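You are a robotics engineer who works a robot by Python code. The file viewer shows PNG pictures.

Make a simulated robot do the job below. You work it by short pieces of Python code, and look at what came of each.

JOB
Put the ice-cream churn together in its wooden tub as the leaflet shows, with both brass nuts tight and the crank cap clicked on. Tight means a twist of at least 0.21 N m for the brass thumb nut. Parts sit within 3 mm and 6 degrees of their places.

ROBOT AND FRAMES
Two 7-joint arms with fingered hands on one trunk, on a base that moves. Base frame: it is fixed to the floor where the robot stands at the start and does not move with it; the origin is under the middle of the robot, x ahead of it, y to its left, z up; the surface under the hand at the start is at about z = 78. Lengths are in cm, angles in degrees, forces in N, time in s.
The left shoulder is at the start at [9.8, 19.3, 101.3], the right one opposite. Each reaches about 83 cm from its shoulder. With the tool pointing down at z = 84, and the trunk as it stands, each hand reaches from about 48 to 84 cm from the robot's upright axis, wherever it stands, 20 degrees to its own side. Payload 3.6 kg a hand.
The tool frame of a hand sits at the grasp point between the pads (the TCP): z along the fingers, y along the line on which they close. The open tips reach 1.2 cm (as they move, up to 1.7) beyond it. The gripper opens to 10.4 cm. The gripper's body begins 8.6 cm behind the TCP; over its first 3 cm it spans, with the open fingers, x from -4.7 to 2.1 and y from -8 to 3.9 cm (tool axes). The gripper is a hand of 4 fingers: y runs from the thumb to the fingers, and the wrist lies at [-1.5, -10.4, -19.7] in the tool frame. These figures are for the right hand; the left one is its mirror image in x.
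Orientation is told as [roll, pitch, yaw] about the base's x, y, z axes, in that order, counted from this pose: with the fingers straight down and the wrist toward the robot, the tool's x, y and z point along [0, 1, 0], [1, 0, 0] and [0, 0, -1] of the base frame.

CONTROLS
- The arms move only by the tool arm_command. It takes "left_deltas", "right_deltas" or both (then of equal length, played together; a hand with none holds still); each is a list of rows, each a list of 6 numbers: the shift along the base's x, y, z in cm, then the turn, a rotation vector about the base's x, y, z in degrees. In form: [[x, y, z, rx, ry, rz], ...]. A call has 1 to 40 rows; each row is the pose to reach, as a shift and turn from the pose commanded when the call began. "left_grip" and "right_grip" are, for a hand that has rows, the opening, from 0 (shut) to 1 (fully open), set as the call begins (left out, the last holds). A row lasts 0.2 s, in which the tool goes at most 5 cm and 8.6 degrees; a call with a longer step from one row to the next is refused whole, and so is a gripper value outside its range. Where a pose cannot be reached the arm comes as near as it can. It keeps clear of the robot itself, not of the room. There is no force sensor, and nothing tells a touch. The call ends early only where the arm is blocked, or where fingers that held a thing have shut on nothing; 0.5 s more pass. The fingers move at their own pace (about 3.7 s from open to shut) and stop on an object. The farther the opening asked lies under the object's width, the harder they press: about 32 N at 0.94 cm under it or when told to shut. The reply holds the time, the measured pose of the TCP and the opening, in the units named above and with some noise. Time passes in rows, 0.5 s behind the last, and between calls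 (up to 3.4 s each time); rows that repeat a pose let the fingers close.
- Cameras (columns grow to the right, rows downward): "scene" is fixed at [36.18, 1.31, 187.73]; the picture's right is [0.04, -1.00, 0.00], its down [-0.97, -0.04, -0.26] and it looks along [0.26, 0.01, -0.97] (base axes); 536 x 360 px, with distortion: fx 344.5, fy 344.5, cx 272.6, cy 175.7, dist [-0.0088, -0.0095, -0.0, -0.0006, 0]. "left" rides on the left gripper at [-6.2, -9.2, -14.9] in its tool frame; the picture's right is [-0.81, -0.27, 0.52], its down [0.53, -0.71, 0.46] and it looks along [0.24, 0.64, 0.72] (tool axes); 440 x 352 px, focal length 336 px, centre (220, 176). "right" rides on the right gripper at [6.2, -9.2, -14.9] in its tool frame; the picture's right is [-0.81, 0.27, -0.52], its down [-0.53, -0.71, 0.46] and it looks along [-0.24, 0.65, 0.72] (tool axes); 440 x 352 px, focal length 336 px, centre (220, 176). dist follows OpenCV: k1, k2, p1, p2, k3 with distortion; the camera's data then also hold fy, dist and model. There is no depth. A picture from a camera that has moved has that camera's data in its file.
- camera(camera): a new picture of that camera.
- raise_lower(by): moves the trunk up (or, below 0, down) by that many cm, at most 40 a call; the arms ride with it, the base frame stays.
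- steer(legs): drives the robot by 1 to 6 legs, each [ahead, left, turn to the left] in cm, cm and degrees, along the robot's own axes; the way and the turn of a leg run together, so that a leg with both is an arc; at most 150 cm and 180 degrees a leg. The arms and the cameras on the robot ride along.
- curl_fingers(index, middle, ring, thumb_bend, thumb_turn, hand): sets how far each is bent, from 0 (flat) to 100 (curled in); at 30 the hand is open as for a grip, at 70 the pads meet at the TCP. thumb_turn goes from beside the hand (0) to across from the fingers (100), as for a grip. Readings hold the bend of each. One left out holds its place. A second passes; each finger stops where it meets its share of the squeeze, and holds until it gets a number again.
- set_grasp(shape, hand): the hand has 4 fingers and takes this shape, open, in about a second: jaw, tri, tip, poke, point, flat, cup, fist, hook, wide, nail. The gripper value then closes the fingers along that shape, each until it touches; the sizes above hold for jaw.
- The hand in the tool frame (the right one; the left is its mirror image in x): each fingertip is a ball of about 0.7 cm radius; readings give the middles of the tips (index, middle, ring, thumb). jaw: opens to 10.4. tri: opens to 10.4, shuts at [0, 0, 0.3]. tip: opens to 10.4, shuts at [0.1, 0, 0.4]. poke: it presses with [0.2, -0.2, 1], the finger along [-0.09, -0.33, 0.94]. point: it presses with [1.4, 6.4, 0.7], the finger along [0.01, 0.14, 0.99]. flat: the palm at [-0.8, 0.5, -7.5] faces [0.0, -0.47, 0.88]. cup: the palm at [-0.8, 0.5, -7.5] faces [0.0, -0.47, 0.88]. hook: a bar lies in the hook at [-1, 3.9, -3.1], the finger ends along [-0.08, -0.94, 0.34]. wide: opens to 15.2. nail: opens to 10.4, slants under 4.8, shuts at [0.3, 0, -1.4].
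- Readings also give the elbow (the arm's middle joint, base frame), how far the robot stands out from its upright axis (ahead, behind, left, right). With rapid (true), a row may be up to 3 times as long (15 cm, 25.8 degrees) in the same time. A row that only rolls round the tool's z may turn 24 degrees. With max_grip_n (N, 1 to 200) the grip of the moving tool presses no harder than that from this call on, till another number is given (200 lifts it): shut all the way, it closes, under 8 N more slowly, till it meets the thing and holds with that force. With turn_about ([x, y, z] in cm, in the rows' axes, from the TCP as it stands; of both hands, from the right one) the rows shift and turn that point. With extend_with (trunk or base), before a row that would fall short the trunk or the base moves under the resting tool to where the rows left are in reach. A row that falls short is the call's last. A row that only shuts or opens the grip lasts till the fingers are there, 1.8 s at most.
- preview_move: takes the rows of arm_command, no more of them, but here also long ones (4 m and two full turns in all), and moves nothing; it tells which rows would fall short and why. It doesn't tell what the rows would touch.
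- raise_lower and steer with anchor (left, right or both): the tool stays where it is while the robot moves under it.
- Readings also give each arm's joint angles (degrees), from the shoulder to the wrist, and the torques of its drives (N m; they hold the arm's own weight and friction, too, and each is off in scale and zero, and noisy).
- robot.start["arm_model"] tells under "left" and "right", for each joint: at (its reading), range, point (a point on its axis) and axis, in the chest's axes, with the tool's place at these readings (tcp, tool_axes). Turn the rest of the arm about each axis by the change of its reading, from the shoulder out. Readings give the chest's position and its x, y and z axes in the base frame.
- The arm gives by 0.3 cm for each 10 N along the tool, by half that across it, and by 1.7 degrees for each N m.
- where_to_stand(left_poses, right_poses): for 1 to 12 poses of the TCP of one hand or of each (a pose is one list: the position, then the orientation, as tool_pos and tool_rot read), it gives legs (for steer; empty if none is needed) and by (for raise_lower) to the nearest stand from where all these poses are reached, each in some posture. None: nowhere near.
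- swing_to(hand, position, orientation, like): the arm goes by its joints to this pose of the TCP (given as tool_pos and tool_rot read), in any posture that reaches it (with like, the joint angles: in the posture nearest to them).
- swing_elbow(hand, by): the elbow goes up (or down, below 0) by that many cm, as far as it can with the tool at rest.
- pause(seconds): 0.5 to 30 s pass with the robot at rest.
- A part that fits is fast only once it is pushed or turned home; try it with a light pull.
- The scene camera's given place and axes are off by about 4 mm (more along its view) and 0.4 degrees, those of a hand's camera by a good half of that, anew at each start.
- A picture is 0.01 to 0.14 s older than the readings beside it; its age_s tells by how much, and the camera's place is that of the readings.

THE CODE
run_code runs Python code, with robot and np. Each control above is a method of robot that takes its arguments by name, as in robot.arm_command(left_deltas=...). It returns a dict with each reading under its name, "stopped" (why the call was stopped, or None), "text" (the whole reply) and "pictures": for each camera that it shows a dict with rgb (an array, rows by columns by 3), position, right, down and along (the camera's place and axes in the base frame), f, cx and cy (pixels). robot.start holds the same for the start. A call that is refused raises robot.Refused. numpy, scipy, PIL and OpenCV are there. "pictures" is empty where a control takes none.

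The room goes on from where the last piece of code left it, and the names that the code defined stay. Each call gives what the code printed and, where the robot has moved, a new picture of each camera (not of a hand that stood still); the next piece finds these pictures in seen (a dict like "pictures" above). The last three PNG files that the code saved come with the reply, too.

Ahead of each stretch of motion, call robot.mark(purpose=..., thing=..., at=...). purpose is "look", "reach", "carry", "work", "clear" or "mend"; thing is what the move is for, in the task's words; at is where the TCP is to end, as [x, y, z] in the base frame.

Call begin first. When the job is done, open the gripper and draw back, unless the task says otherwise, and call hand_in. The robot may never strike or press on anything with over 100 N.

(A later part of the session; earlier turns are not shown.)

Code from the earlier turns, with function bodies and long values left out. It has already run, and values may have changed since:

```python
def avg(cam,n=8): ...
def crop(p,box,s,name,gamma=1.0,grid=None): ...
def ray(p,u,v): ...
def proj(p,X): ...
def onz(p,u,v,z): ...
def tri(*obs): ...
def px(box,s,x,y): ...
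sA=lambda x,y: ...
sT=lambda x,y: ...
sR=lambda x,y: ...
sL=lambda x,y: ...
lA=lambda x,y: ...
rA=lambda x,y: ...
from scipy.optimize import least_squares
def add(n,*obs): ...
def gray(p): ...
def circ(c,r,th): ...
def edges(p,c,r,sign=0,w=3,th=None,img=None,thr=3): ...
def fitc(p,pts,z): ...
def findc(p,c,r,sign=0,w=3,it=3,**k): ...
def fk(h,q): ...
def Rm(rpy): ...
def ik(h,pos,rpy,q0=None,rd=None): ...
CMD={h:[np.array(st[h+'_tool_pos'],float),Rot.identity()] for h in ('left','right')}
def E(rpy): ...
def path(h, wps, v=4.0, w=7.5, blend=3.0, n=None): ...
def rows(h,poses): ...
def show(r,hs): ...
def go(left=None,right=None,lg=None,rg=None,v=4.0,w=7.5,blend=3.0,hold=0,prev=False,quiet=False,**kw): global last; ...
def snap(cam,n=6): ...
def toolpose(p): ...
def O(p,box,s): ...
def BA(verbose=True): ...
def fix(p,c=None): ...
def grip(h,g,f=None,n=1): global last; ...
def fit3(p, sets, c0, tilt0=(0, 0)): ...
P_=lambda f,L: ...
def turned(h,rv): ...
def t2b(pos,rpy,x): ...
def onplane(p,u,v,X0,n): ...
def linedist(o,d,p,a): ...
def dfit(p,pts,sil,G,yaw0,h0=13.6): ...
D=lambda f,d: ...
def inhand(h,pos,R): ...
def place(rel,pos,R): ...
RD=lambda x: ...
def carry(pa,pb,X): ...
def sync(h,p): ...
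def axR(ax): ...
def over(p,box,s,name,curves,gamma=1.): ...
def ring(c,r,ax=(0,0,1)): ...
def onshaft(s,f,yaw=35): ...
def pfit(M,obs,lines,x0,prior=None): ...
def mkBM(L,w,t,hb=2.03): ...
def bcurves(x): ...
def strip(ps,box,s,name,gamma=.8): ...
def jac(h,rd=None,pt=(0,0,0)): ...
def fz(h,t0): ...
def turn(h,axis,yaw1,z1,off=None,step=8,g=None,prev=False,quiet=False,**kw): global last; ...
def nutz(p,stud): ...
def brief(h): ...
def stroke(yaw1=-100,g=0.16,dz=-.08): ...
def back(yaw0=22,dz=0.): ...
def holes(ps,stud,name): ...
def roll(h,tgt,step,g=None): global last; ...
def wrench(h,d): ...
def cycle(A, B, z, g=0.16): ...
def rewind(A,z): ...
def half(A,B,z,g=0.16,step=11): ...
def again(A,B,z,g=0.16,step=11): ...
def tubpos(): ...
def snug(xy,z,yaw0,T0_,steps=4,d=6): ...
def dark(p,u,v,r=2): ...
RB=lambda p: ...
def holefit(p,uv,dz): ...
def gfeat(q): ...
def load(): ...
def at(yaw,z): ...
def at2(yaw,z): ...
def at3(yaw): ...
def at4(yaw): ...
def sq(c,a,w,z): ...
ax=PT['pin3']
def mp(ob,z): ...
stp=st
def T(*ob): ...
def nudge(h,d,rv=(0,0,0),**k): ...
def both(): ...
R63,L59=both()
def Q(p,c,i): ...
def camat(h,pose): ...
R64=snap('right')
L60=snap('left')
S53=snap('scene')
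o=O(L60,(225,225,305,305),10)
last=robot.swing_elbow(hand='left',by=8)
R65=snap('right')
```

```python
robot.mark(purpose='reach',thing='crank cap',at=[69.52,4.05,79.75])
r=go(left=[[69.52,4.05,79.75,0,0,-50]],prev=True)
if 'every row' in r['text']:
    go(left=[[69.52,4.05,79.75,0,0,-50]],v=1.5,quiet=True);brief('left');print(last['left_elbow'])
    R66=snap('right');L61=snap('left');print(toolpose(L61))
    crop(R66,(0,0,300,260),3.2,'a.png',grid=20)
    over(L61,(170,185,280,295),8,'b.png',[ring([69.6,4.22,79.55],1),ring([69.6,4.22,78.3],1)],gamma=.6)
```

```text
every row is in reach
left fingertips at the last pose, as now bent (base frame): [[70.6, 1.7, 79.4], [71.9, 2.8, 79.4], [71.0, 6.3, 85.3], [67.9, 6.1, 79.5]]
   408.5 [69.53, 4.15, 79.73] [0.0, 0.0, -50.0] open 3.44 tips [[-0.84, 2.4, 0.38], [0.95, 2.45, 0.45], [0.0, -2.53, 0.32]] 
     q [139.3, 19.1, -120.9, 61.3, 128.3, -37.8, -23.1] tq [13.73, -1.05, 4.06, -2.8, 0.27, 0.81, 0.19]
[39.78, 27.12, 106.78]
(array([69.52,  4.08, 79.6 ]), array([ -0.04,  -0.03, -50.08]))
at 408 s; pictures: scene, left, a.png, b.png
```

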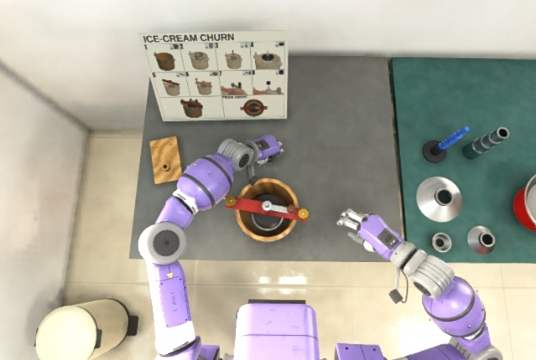

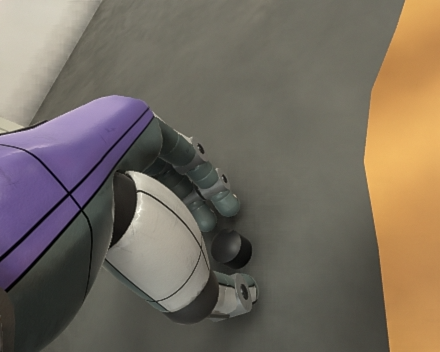

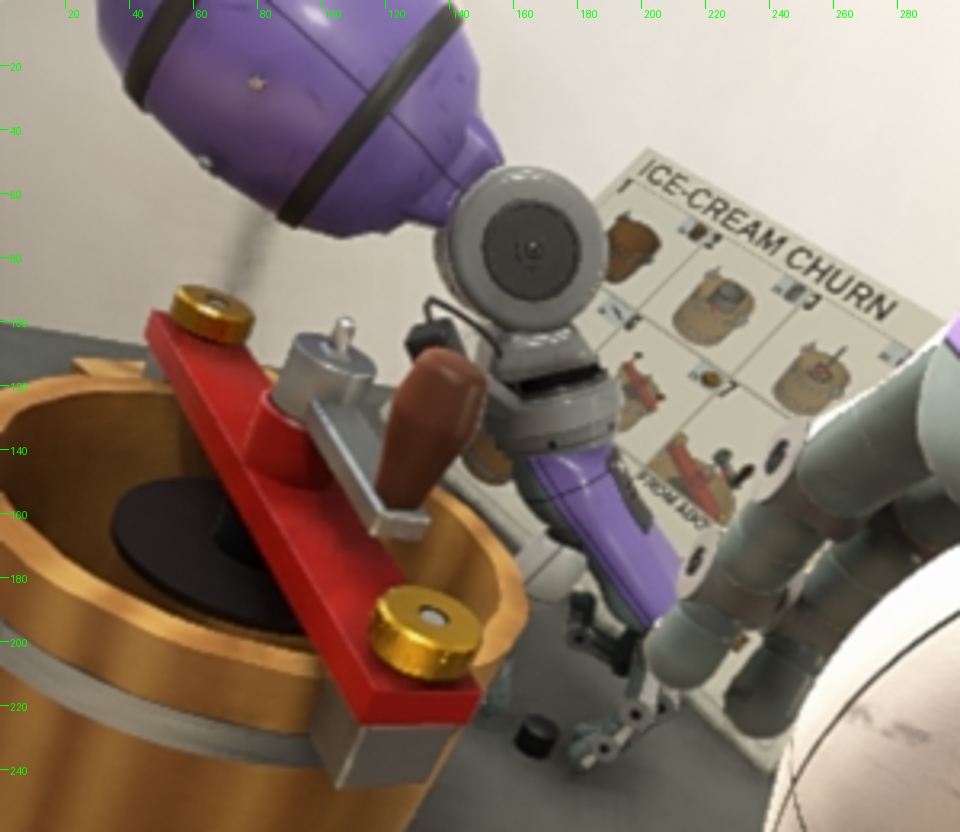

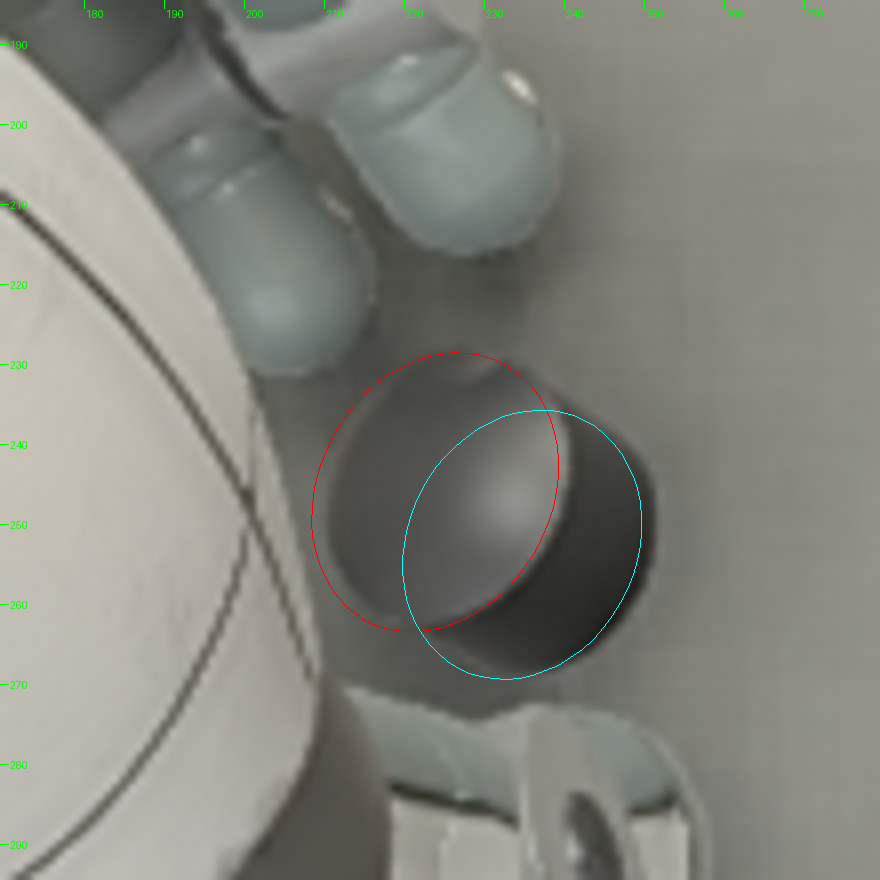

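```python
grip('left',0.078,f=200,n=2)
R67=snap('right');L62=snap('left')
crop(R67,(135,195,215,255),11,'a.png',grid=20,gamma=.6)
strip([L61,L62],(185,195,275,285),6,'b.png')
```

```text
t 410.0 stopped None chest [8.21, 0.06, 102.96]
left [69.51, 4.12, 79.72] [0.0, 0.0, -50.0] cmd [69.52  4.05 79.75] open 1.28 bend [67.0, 66.0, 100.0, 64.0, 100.0] 
  tips [[-0.75, 1.11, 0.47], [0.92, 1.29, 0.33], [2.47, -0.65, -6.18], [0.02, -1.39, 0.14]] 
  q [139.3, 19.1, -121.0, 61.4, 128.3, -37.8, -23.0] tq [14.12, 0.04, 4.1, -3.13, 0.32, 0.77, 0.16]
at 410 s; pictures: scene, left, a.png, b.png
```

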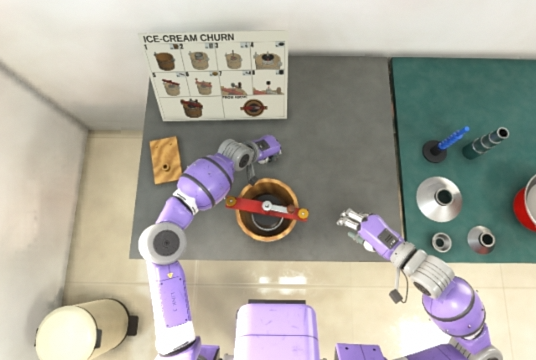

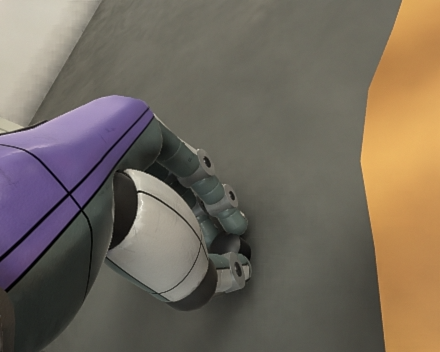

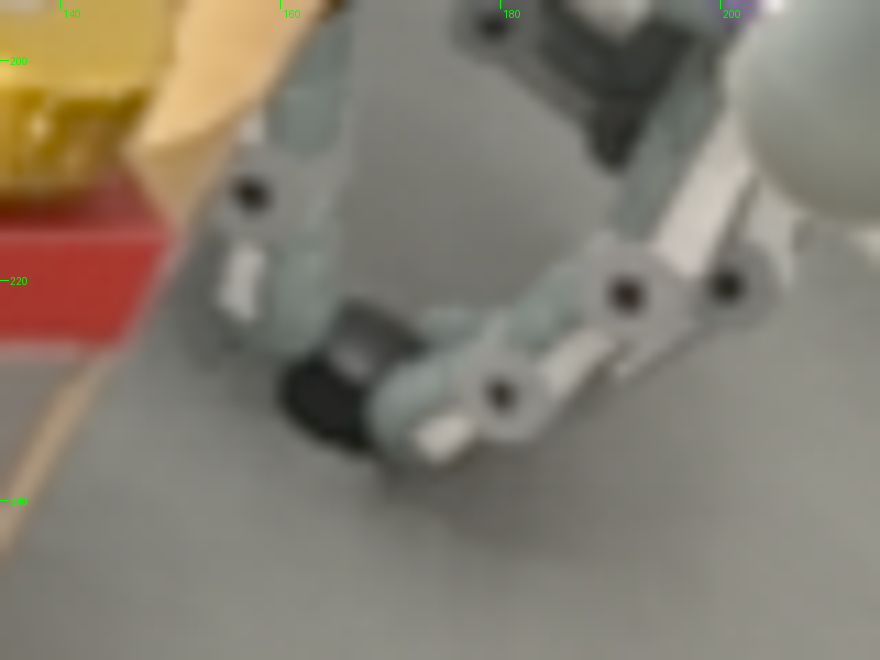

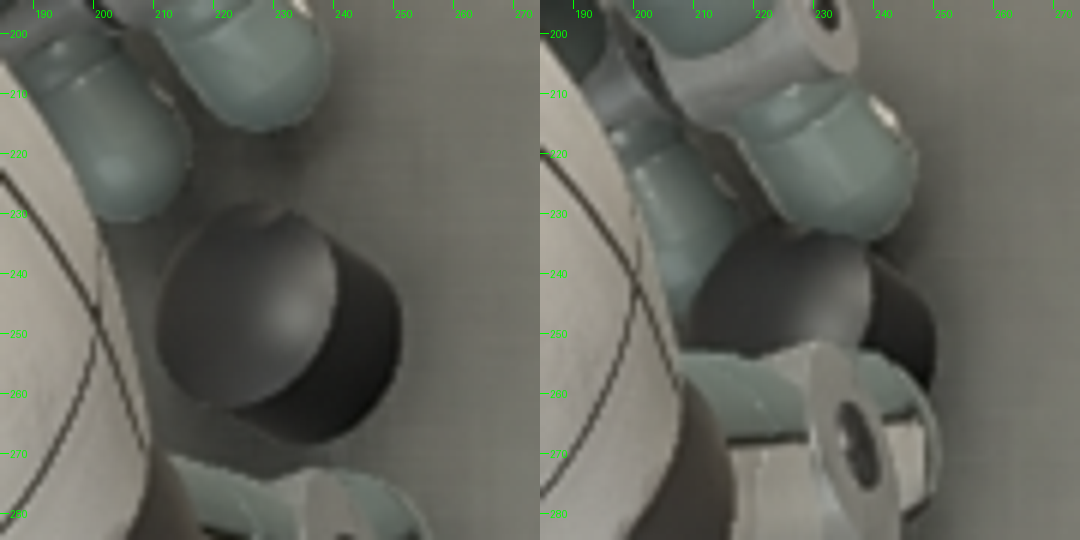

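```python
robot.mark(purpose='carry',thing='crank cap',at=[51.05,3.75,100.2])
wps=[[69.52,4.05,90,0,0,-50],[64,4,100.5,0,0,-43],[51.05,3.75,100.3,0,0,-35]]
r=go(left=wps,prev=True)
if 'every row' in r['text']:
    go(left=wps,v=3,quiet=True);brief('left');print(last['left_elbow'])
    R68=snap('right');L63=snap('left');print(toolpose(L63))
    crop(R68,(70,50,160,140),10,'a.png',grid=10,gamma=.7)
    strip([L62,L63],(195,205,285,295),6,'b.png')
```

```text
every row is in reach
left fingertips at the last pose, as now bent (base frame): [[51.5, 2.6, 99.9], [52.7, 3.8, 100.0], [52.0, 6.3, 106.5], [49.9, 4.7, 100.1]]
   413.1 [51.14, 3.86, 100.41] [-0.1, 0.0, -34.9] open 1.36 tips [[-0.88, 1.06, 0.38], [0.92, 1.29, 0.33], [0.02, -1.39, 0.14]] 
     q [151.1, 40.1, -84.4, 110.1, 92.1, -73.8, 39.8] tq [10.2, -1.74, 4.46, -3.03, -0.34, 0.58, 0.09]
[32.99, 36.98, 112.78]
(array([ 51.16,   3.87, 100.23]), array([ -0.19,   0.01, -35.06]))
at 413 s; pictures: scene, left, a.png, b.png
```

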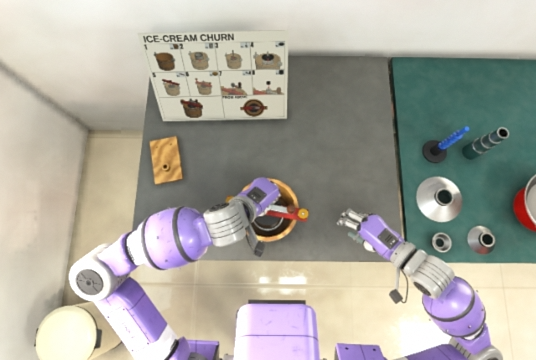

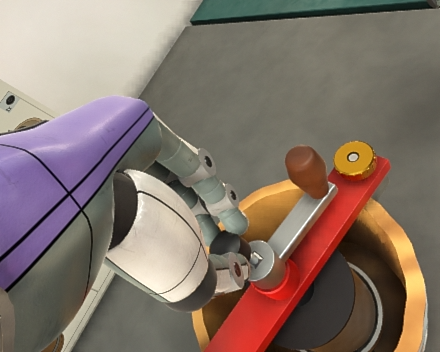

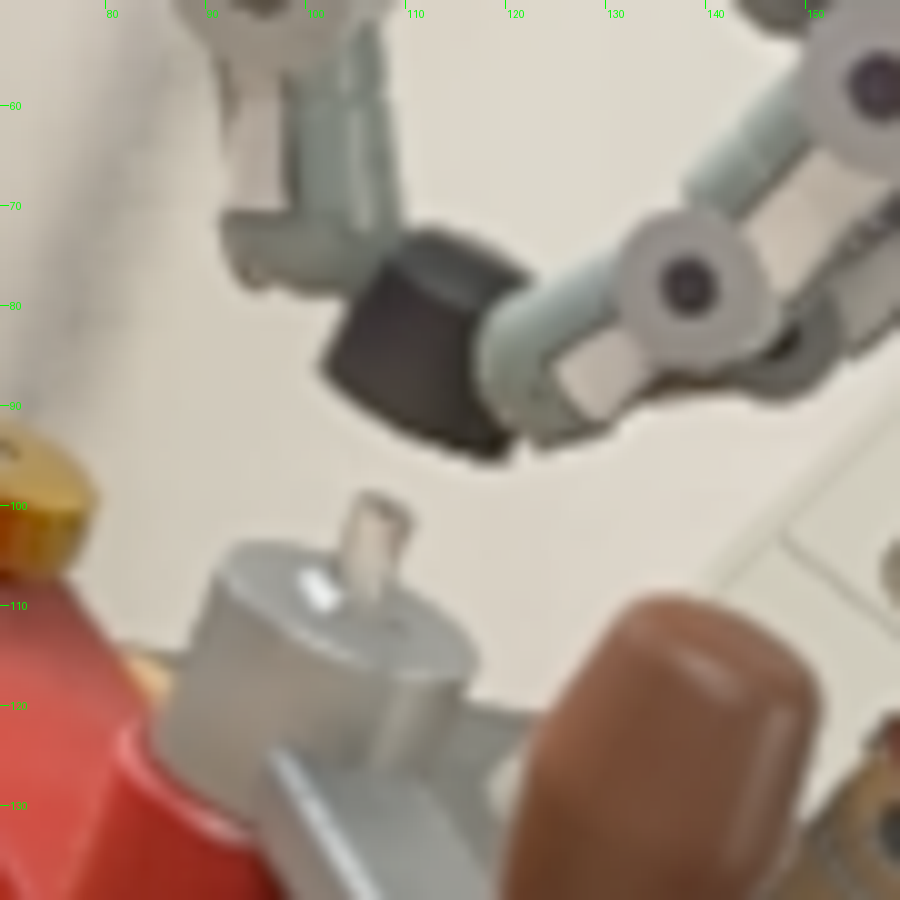

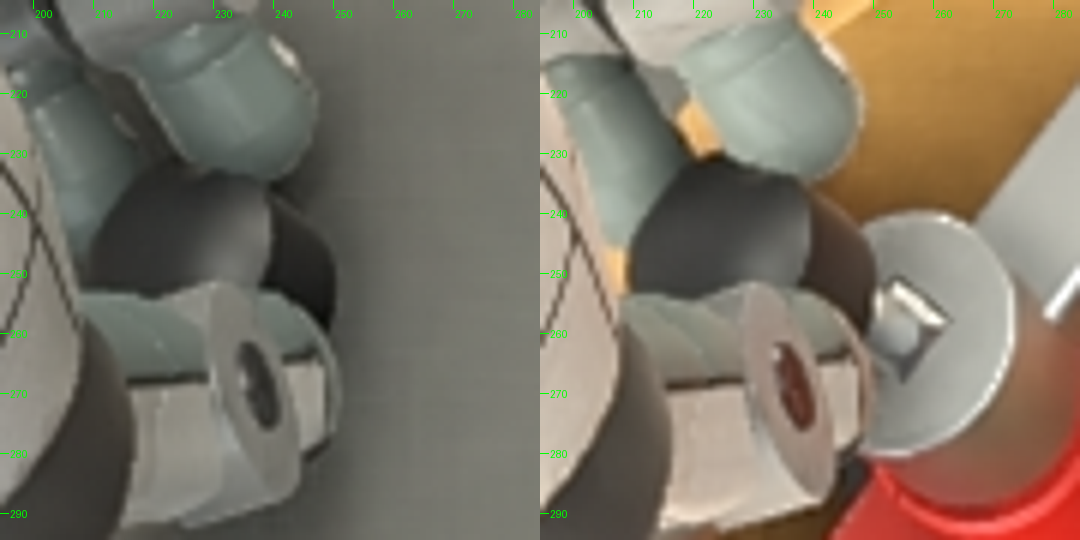

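```python
def cfit(sets,x0,fixt=False,freer=False):
    # sets: (pic, pts, r, h)
    th=np.linspace(0,2*np.pi,721)
    def res(x):
        a=np.array([x[3],x[4],1.]);a/=np.linalg.norm(a);out=[]
        for p,pts,r,h in sets:
            C_=x[:3]+h*a+axR(a).apply(circ([0,0,0],r+x[5],th));uv=proj(fix(p),C_)
            for q in pts:
                d=uv-np.array(q);i=np.argmin((d**2).sum(1));i=min(i,719);t=uv[i+1]-uv[i];t/=np.linalg.norm(t)
                out.append(d[i,0]*t[1]-d[i,1]*t[0])
        out+=list(np.array([x[3],x[4]])*(1000 if fixt else 1))+[x[5]*(.1 if freer else 1000)]
        return np.array(out)
    s=least_squares(res,list(x0)+[0,0,0],diff_step=1e-5,x_scale=[1,1,1,.5,.5,1]);print(s.x[:3],np.degrees(s.x[3:5]),s.x[5].round(2),s.fun[:-3].round(1));return s.x
oR=O(R68,(70,50,160,140),10);oL=stp(L63,(195,205,285,295),6,1)
U=lambda o,l:[o(*a)[1:] for a in l]
xh=cfit([(R68,U(oR,[(218,568),(255,541),(320,552),(430,603),(478,660),(440,683),(370,668),(280,625)]),1.25,0),(L63,U(oL,[(870,222),(920,210),(985,240),(1017,315),(990,400),(930,448),(880,455)]),1.25,0)],[51.1,3.8,96.8],True,True)
xk=cfit([(R68,U(oR,[(320,368),(355,400),(410,432),(470,458),(508,462)]),1,-1.25),(R68,U(oR,[(394,262),(430,293),(478,313)]),1,0),
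  (L63,U(oL,[(627,270),(650,195),(715,152),(790,180),(811,225),(800,280)]),1,0),(L63,U(oL,[(877,280),(860,230),(868,330)]),1,-1.25)],[51.1,3.8,100.2])
print('pin top on plane',onplane(R68,*oR(386,507)[1:],xh[:3],np.array([.56,.83,0])),'sq',onz(fix(L63),*oL(901,329)[1:],xh[2]))
a_=np.array([xk[3],xk[4],1]);a_/=np.linalg.norm(a_)
over(R68,(70,50,160,140),10,'a.png',[ring(xk[:3],1,a_),ring(xk[:3]-1.25*a_,1,a_),ring(xh[:3],1.25+xh[5]),np.array([xh[:3]-[0,0,2],xh[:3]+[0,0,4]])],gamma=.7)
```

```text
[51.03  3.76 96.77] [-0.  0.] 0.05 [ 1.3  1.   0.7  0.1 -1.2  0.4  0.6  0.6  0.3  0.3 -0.2 -0.2 -0.6 -0.5 -0.2]
[ 51.18   4.07 100.11] [ 2.09 -0.54] 0.0 [ 1.1  0.4  0.4  0.4 -0.1 -0.3  0.1 -0.4  0.1  1.   0.5 -0.5  0.2 -0.2  0.3 -0.1  0.6]
pin top on plane [50.89  3.85 97.88] sq [51.07  3.76 96.77]
at 413 s; pictures: a.png
```

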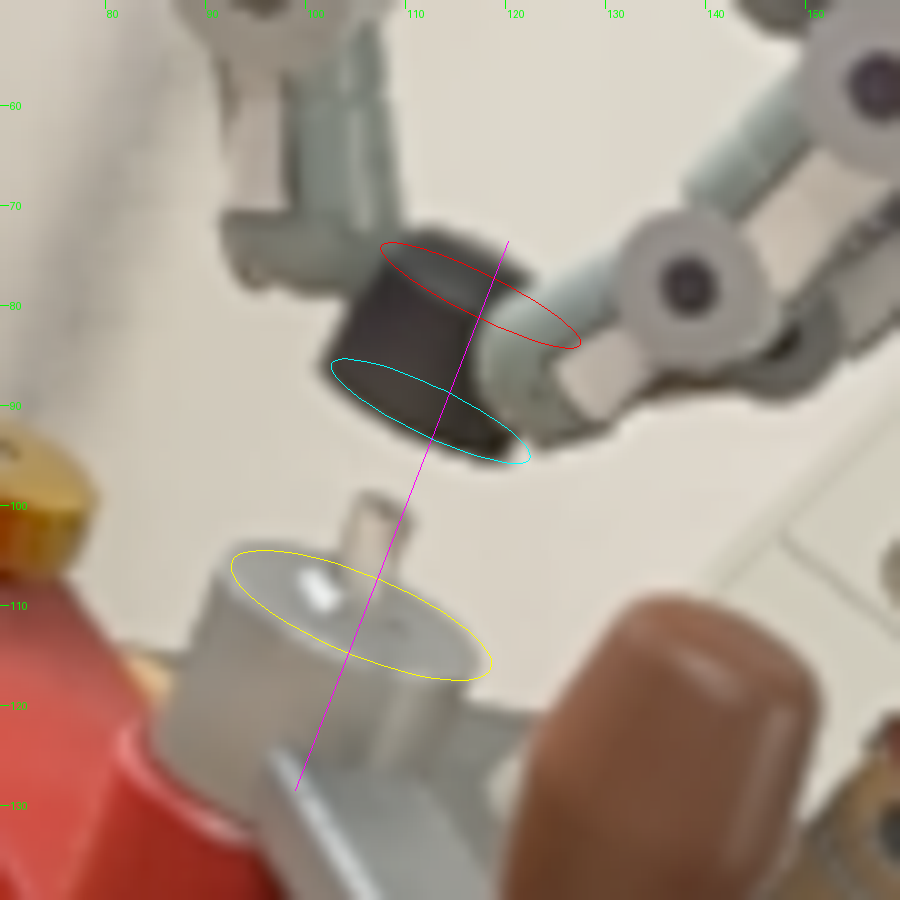

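```python
DS=np.array([1.65,.75])
UR=lambda o,l:[np.array(o(*a)[1:])+DS for a in l]
xh=cfit([(R68,UR(oR,[(218,568),(255,541),(320,552),(430,603),(478,660),(440,683),(370,668),(280,625)]),1.25,0),(L63,U(oL,[(870,222),(920,210),(985,240),(1017,315),(990,400),(930,448),(880,455)]),1.25,0)],[51.1,3.8,96.8],False,True)
xk=cfit([(R68,UR(oR,[(320,368),(355,400),(410,432),(470,458),(508,462)]),1,-1.25),(R68,UR(oR,[(394,262),(430,293),(478,313)]),1,0),(R68,UR(oR,[(349,303)]),1,-.6),
  (L63,U(oL,[(627,270),(650,195),(715,152),(790,180),(811,225),(800,280)]),1,0),(L63,U(oL,[(877,280),(860,230),(868,330)]),1,-1.25)],[51.1,3.8,100.2])
a_=np.array([xk[3],xk[4],1]);a_/=np.linalg.norm(a_);cb=xk[:3]-1.25*a_
print('cap bottom',cb,'pin',onplane(R68,*UR(oR,[(386,507)])[0],xh[:3],np.array([.56,.83,0])))
print('cap bottom mid',onplane(R68,*UR(oR,[(416,411)])[0],cb,np.array([.56,.83,0])))
```

```text
[51.09  3.76 96.74] [0. 0.] 0.06 [ 0.1  0.5  0.6  0.4 -0.2  0.6  0.6  0.2 -0.2 -0.  -0.2  0.1 -0.2 -0.2 -0.1]
[ 51.21   4.05 100.11] [ 2.89 -0.83] 0.0 [ 0.   0.2  0.3  0.5  0.4 -0.6 -0.  -0.5 -0.4  0.1  0.8  0.2 -0.7  0.4  0.3  0.4 -0.3  0.8]
cap bottom [51.15  4.07 98.86] pin [51.05  3.79 97.87]
cap bottom mid [51.16  4.06 98.8 ]
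at 413 s; pictures: none, as the robot has not moved
```

```python
robot.mark(purpose='carry',thing='crank cap',at=[50.92,3.48,98.3])
nudge('left',[-.13,-.28,-.65],[-.6,-2.5,0],v=.4)
R69=snap('right');L64=snap('left');print(toolpose(L64))
crop(R69,(70,50,160,140),10,'a.png',grid=10,gamma=.7)
strip([L63,L64],(195,205,285,295),6,'b.png')
```

```text
414.0 [50.93, 3.68, 99.68] [0.8, -2.6, -35.0] open 1.45 tips [[-0.95, 1.07, 0.22], [0.92, 1.29, 0.33], [0.02, -1.39, 0.14]] 
     q [150.5, 41.2, -84.8, 113.5, 88.5, -71.7, 42.1] tq [9.46, -1.67, 4.35, -2.88, -0.55, 0.76, 0.15]
   cmd [ 50.92   3.47  99.65   0.94  -2.39 -35.02]
(array([51.11,  3.75, 99.66]), array([  0.71,  -2.59, -35.02]))
at 414 s; pictures: scene, left, a.png, b.png
```

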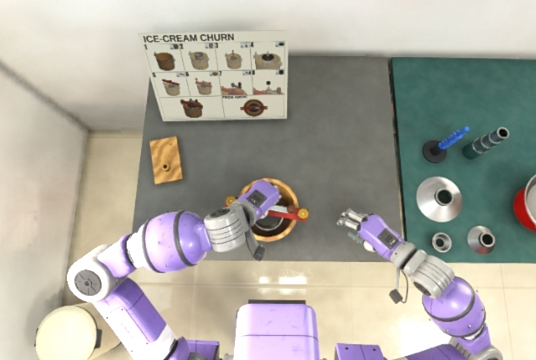

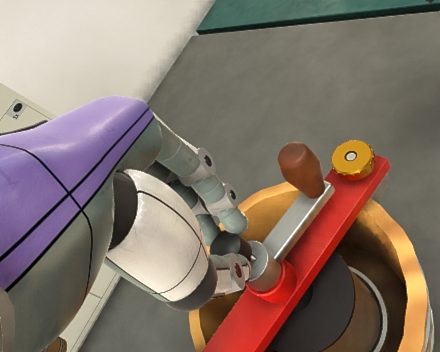

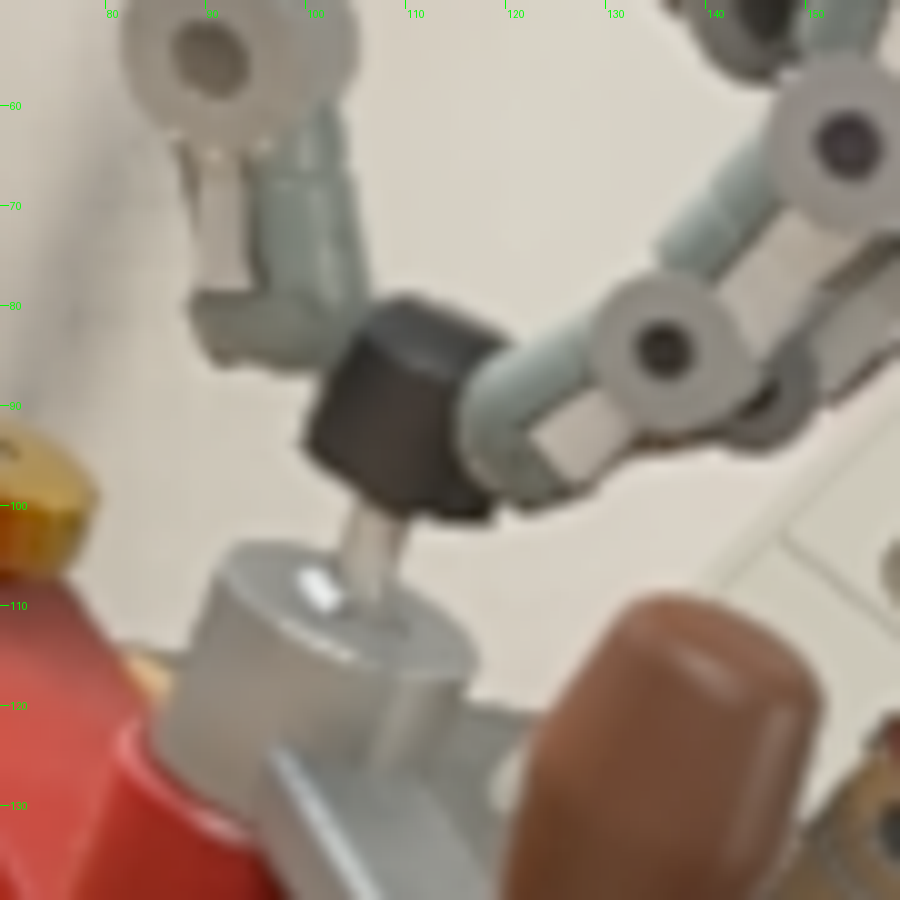

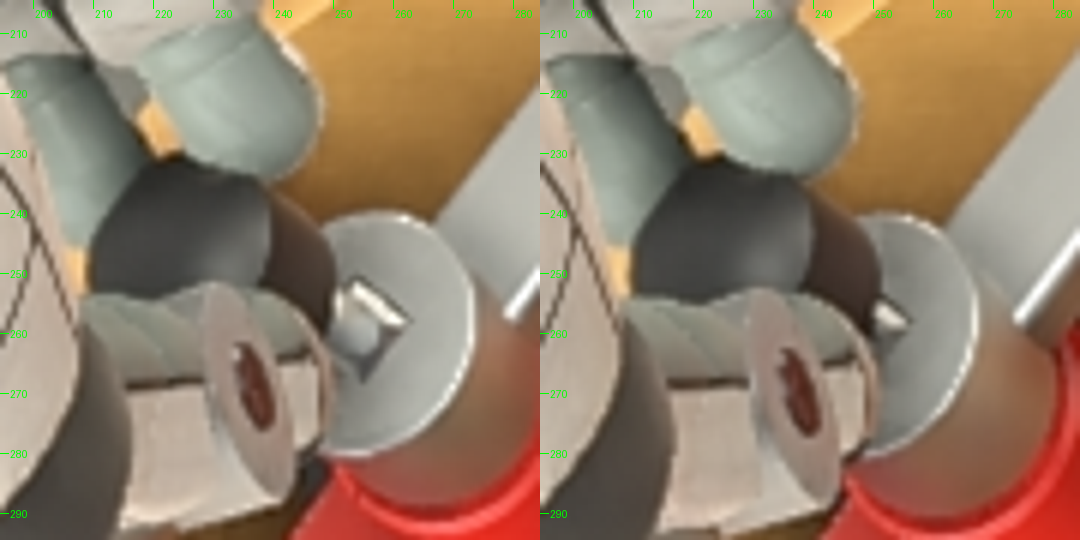

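```python
oR=O(R69,(70,50,160,140),10);oL=stp(L64,(195,205,285,295),6,1)
hb=onz(fix(L64),*oL(864,331)[1:],96.74)
ctL=fitc(L64,U(oL,[(631,275),(655,200),(718,158),(792,183),(813,228),(802,283)]),99.46)
cbR=onplane(R69,*UR(oR,[(398,483)])[0],np.array([51.07,3.8,98]),np.array([.56,.83,0]))
print(hb,ctL,cbR)
print(carry(L63,L64,np.array([xk[:3],cb])))
xh2=cfit([(R69,UR(oR,[(218,568),(255,541),(320,552),(430,603),(478,660),(440,683),(370,668),(280,625)]),1.31,0),(L64,U(oL,[(885,214),(945,240),(980,315),(955,400),(895,450)]),1.31,0)],[51.1,3.8,96.8],True)
xk2=cfit([(R69,UR(oR,[(302,443),(355,490),(410,513),(470,524),(495,522)]),1,-1.25),(R69,UR(oR,[(362,332),(400,358),(460,380)]),1,0),(R69,UR(oR,[(323,378)]),1,-.6),
  (L64,U(oL,[(631,275),(655,200),(718,158),(792,183),(813,228),(802,283)]),1,0),(L64,U(oL,[(881,283),(863,230),(872,332)]),1,-1.25)],[51.1,3.8,99.5])
```

```text
[51.21  3.81 96.74] (array([51.18,  3.96,  1.  ]), 0.019, 6) [51.08  3.79 98.15]
[[51.17  3.93 99.54]
 [51.17  3.93 98.29]]
[51.2   3.85 96.71] [-0.  0.] -0.0 [ 0.4  0.6  0.6  0.3 -0.5  0.6  0.6  0.3  0.  -0.3  0.2 -0.1 -0.7]
[51.18  3.96 99.44] [0.35 1.46] 0.0 [-0.   0.8  0.7  0.2  0.1 -0.5 -0.3 -0.7 -0.1  0.2  0.7  0.1 -0.4  0.4 -0.1  0.4 -0.2  0.6]
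at 414 s; pictures: none, as the robot has not moved
```

```python
p,R=CMD['left'];e=list(R.as_euler('xyz',degrees=True))
go(left=[list(p+[-.02,-.1,-.08])+e,list(p+[-.02,-.1,-.65])+e],v=.25,blend=.01,quiet=True);brief('left');print(CMD['left'][0])
R70=snap('right');L65=snap('left')
strip([R69,R70],(80,65,150,135),7.5,'a.png')
strip([L64,L65],(195,205,285,295),6,'b.png')
```

```text
415.3 [50.93, 3.5, 99.04] [0.8, -2.4, -35.1] open 1.39 tips [[-0.78, 1.0, 0.35], [0.97, 1.29, 0.31], [0.02, -1.39, 0.14]] 
     q [149.8, 41.2, -85.1, 114.2, 87.6, -71.3, 42.8] tq [9.64, -1.1, 4.6, -2.83, -0.52, 0.67, 0.14]
[50.9   3.37 99.  ]
at 415 s; pictures: scene, left, a.png, b.png
```

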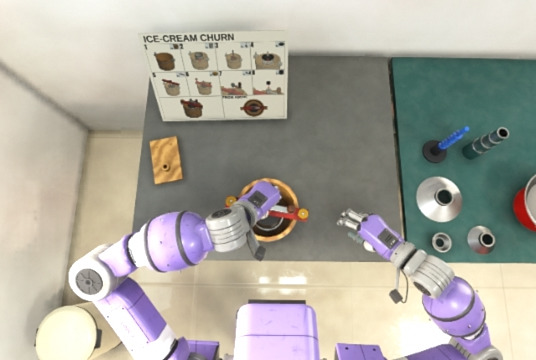

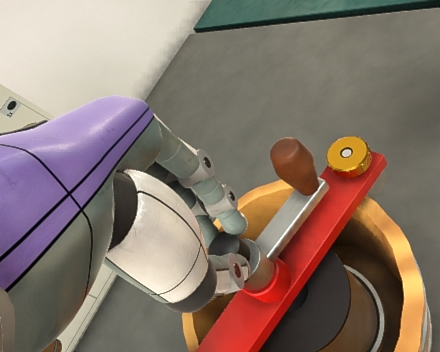

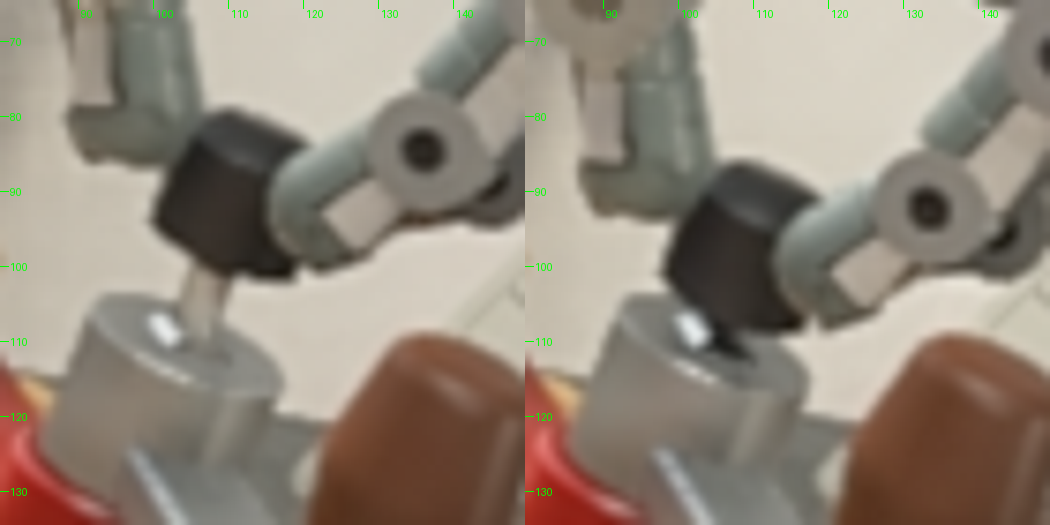

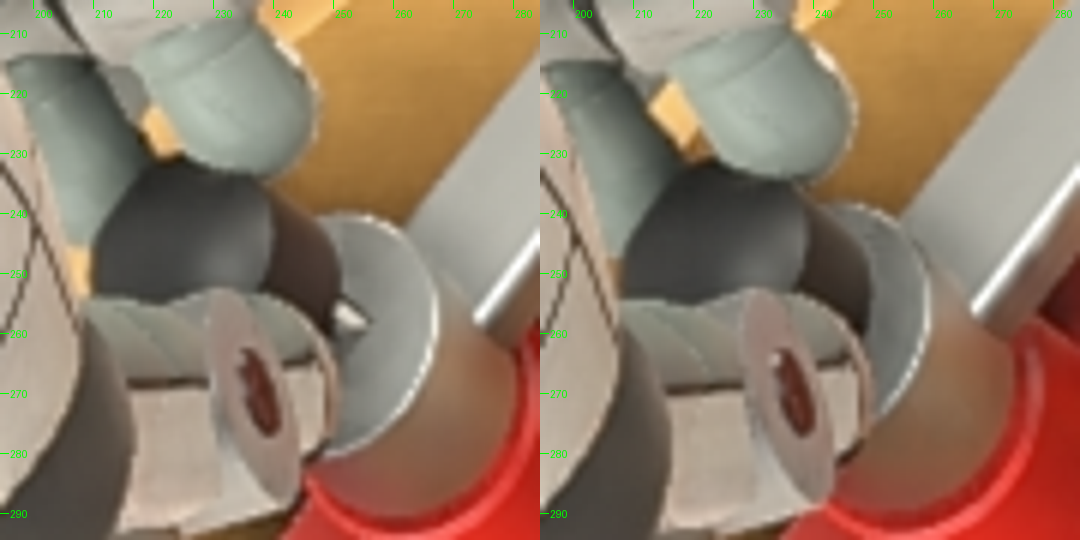

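```python
def tqavg(h,n=8): return np.mean([robot.camera(camera=h)[h+'_joint torques'] for i in range(n)],0)
try: TQ0=tqavg('left')
except Exception as e_: print(e_);TQ0=np.array(last['left_joint torques'])
robot.mark(purpose='work',thing='crank cap',at=[50.9,3.37,98.0])
nudge('left',[0,0,-.7],v=.25)
print(wrench('left',tqavg('left')-TQ0))
R71=snap('right');L66=snap('left')
strip([R70,R71],(80,65,150,135),7.5,'a.png')
strip([L65,L66],(195,205,285,295),6,'b.png')
```

```text
'left_joint torques'
   416.6 [50.95, 3.61, 98.72] [0.8, -2.7, -34.9] open 1.38 tips [[-0.85, 0.96, 0.32], [0.93, 1.25, 0.31], [0.02, -1.39, 0.14]] 
     q [149.2, 41.5, -85.2, 114.7, 86.7, -70.9, 43.0] tq [8.04, -1.2, 3.21, -2.41, -0.1, 0.38, 0.06]
   cmd [ 50.9    3.37  98.3    0.94  -2.39 -35.02]
Traceback (most recent call last):
  File "code141", line 7, in <module>
    print(wrench('left',tqavg('left')-TQ0))
                        ~~~~~^^^^^^^^
  File "code141", line 2, in tqavg
    def tqavg(h,n=8): return np.mean([robot.camera(camera=h)[h+'_joint torques'] for i in range(n)],0)
                                      ~~~~~~~~~~~~~~~~~~~~~~^^^^^^^^^^^^^^^^^^^^
KeyError: 'left_joint torques'
at 417 s; pictures: scene, left
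```

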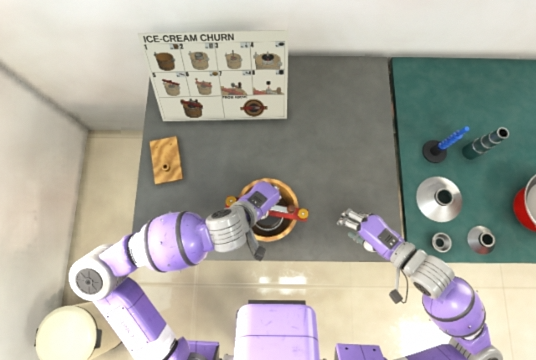

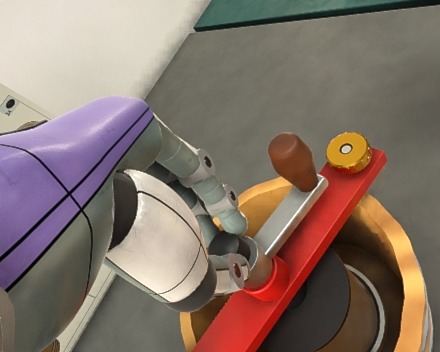

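```python
print(wrench('left',np.array(last['left_joint torques'])-TQ0))
R71=snap('right');L66=snap('left')
strip([R70,R71],(80,65,150,135),7.5,'a.png')
strip([L65,L66],(195,205,285,295),6,'b.png')
crop(R71,(85,80,130,125),20,'c.png',grid=10,gamma=.6)
```

```text
[-0.58  0.09 -3.53 -0.01  0.01 -0.07]
at 417 s; pictures: a.png, b.png, c.png
```

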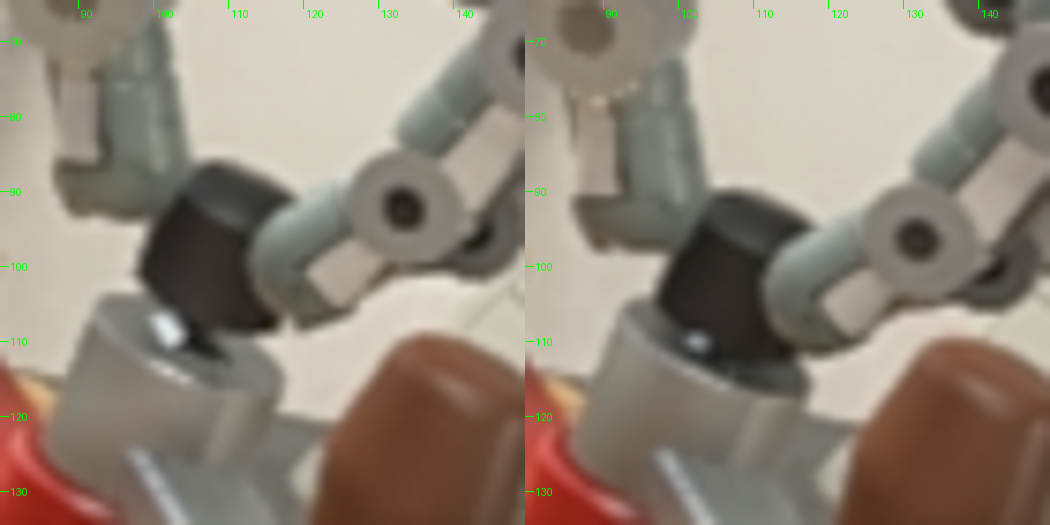

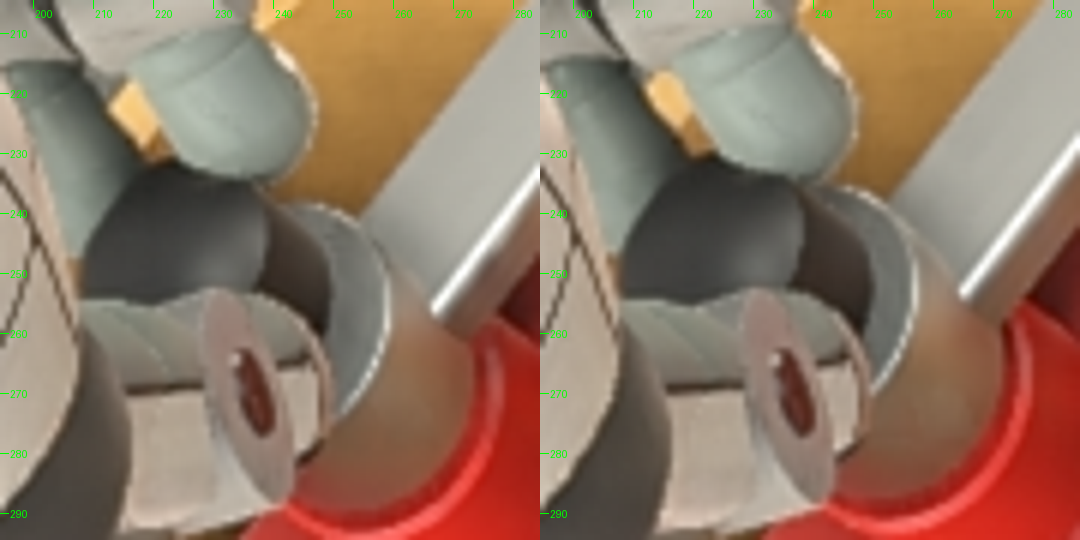

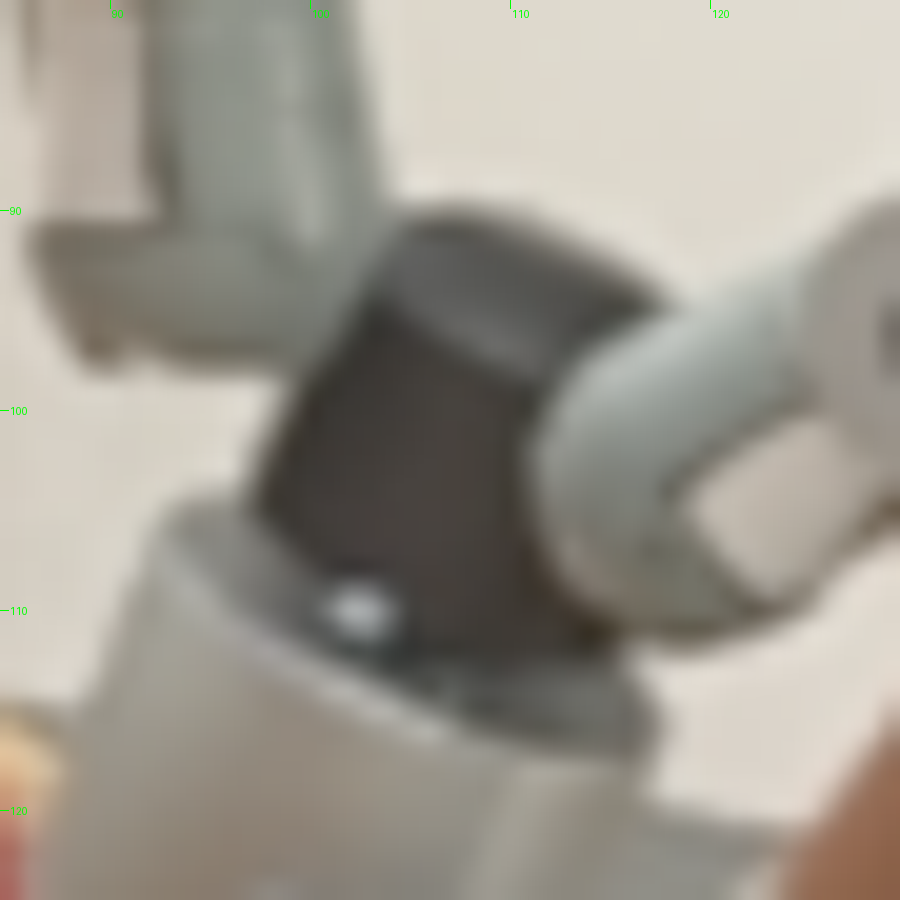

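```python
nudge('left',[0,0,-.7],v=.25)
print(wrench('left',np.array(last['left_joint torques'])-TQ0))
R72=snap('right');L67=snap('left')
strip([R71,R72],(80,65,150,135),7.5,'a.png')
strip([L66,L67],(195,205,285,295),6,'b.png')
crop(R72,(85,80,130,125),20,'c.png',grid=10,gamma=.6)
```

```text
417.7 [50.92, 3.55, 98.42] [0.9, -2.8, -35.0] open 1.36 tips [[-0.89, 0.94, 0.31], [0.93, 1.25, 0.31], [0.18, -1.37, 0.23]] 
     q [148.9, 41.6, -85.2, 115.2, 86.0, -70.6, 43.6] tq [5.61, -2.96, 0.77, -0.75, 0.96, -0.13, 0.06]
   cmd [ 50.9    3.37  97.6    0.94  -2.39 -35.02]
[-3.41 -0.71 -9.98  0.    0.01 -0.07]
at 418 s; pictures: scene, a.png, b.png, c.png
```

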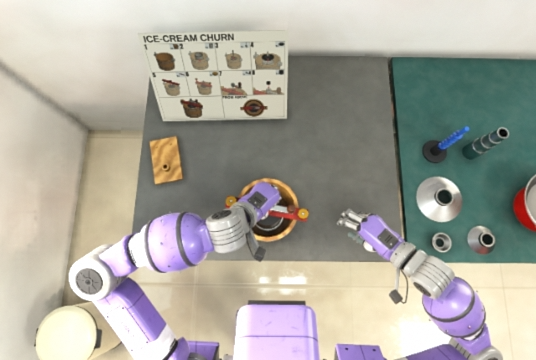

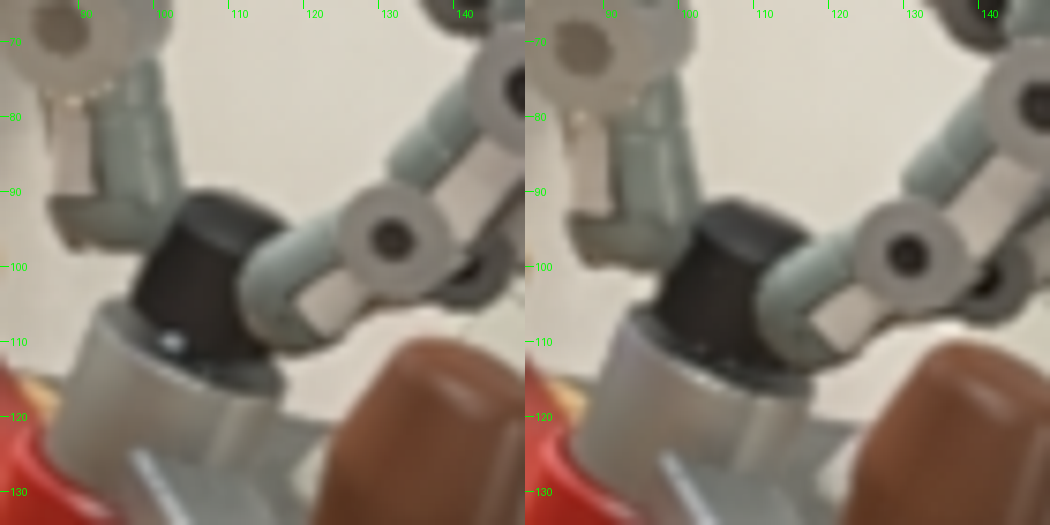

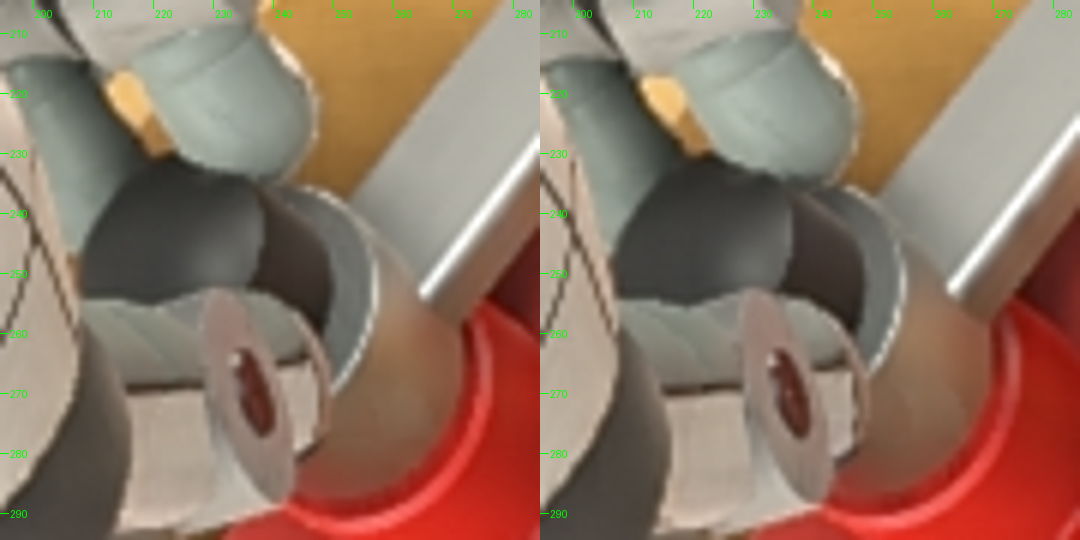

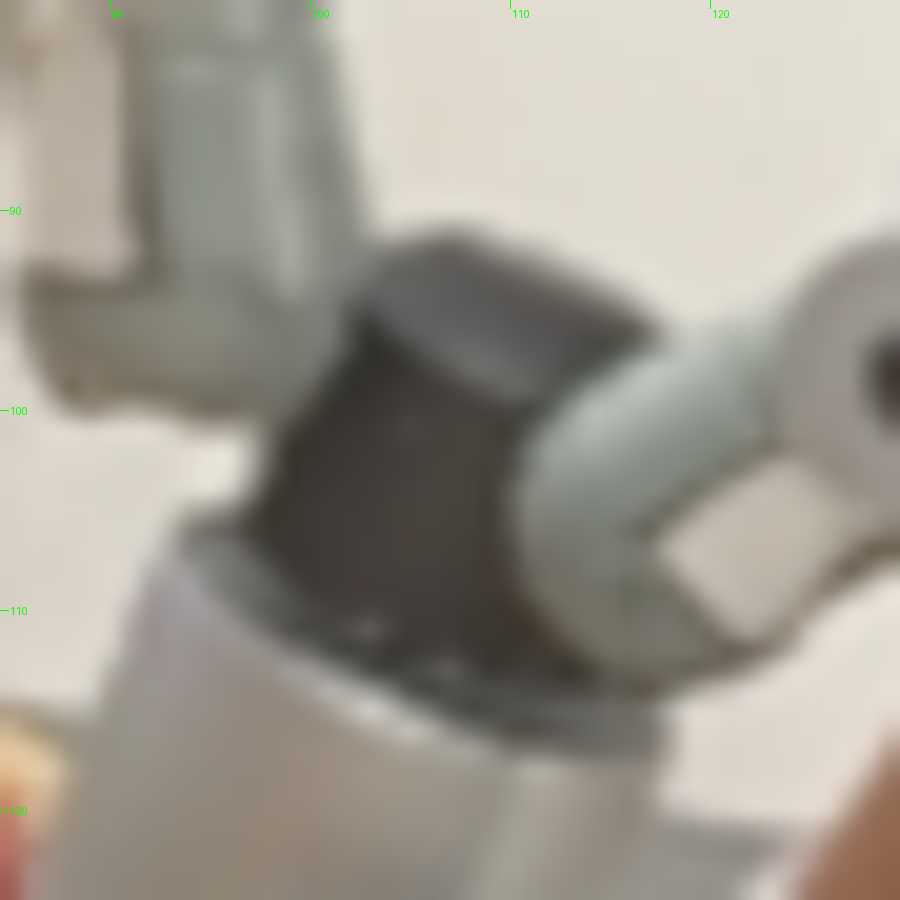

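```python
nudge('left',[0.15,0.03,-.75],v=.25)
print(wrench('left',np.array(last['left_joint torques'])-TQ0))
R73=snap('right');L68=snap('left')
strip([R72,R73],(80,65,150,135),7.5,'a.png')
strip([L67,L68],(195,205,285,295),6,'b.png')
crop(R73,(85,80,130,125),20,'c.png',grid=10,gamma=.6)
```

```text
418.9 [51.01, 3.58, 98.02] [0.9, -3.1, -34.9] open 1.4 tips [[-0.83, 0.75, 0.3], [0.84, 1.22, 0.24], [0.1, -1.49, 0.21]] 
     q [148.4, 41.6, -85.5, 115.5, 85.2, -70.4, 43.9] tq [3.44, -2.39, -0.88, -0.72, 0.58, -0.8, 0.06]
   cmd [ 51.05   3.4   96.85   0.94  -2.39 -35.02]
[ -1.11   0.54 -14.17   0.01  -0.     0.08]
at 419 s; pictures: scene, left, a.png, b.png, c.png
```

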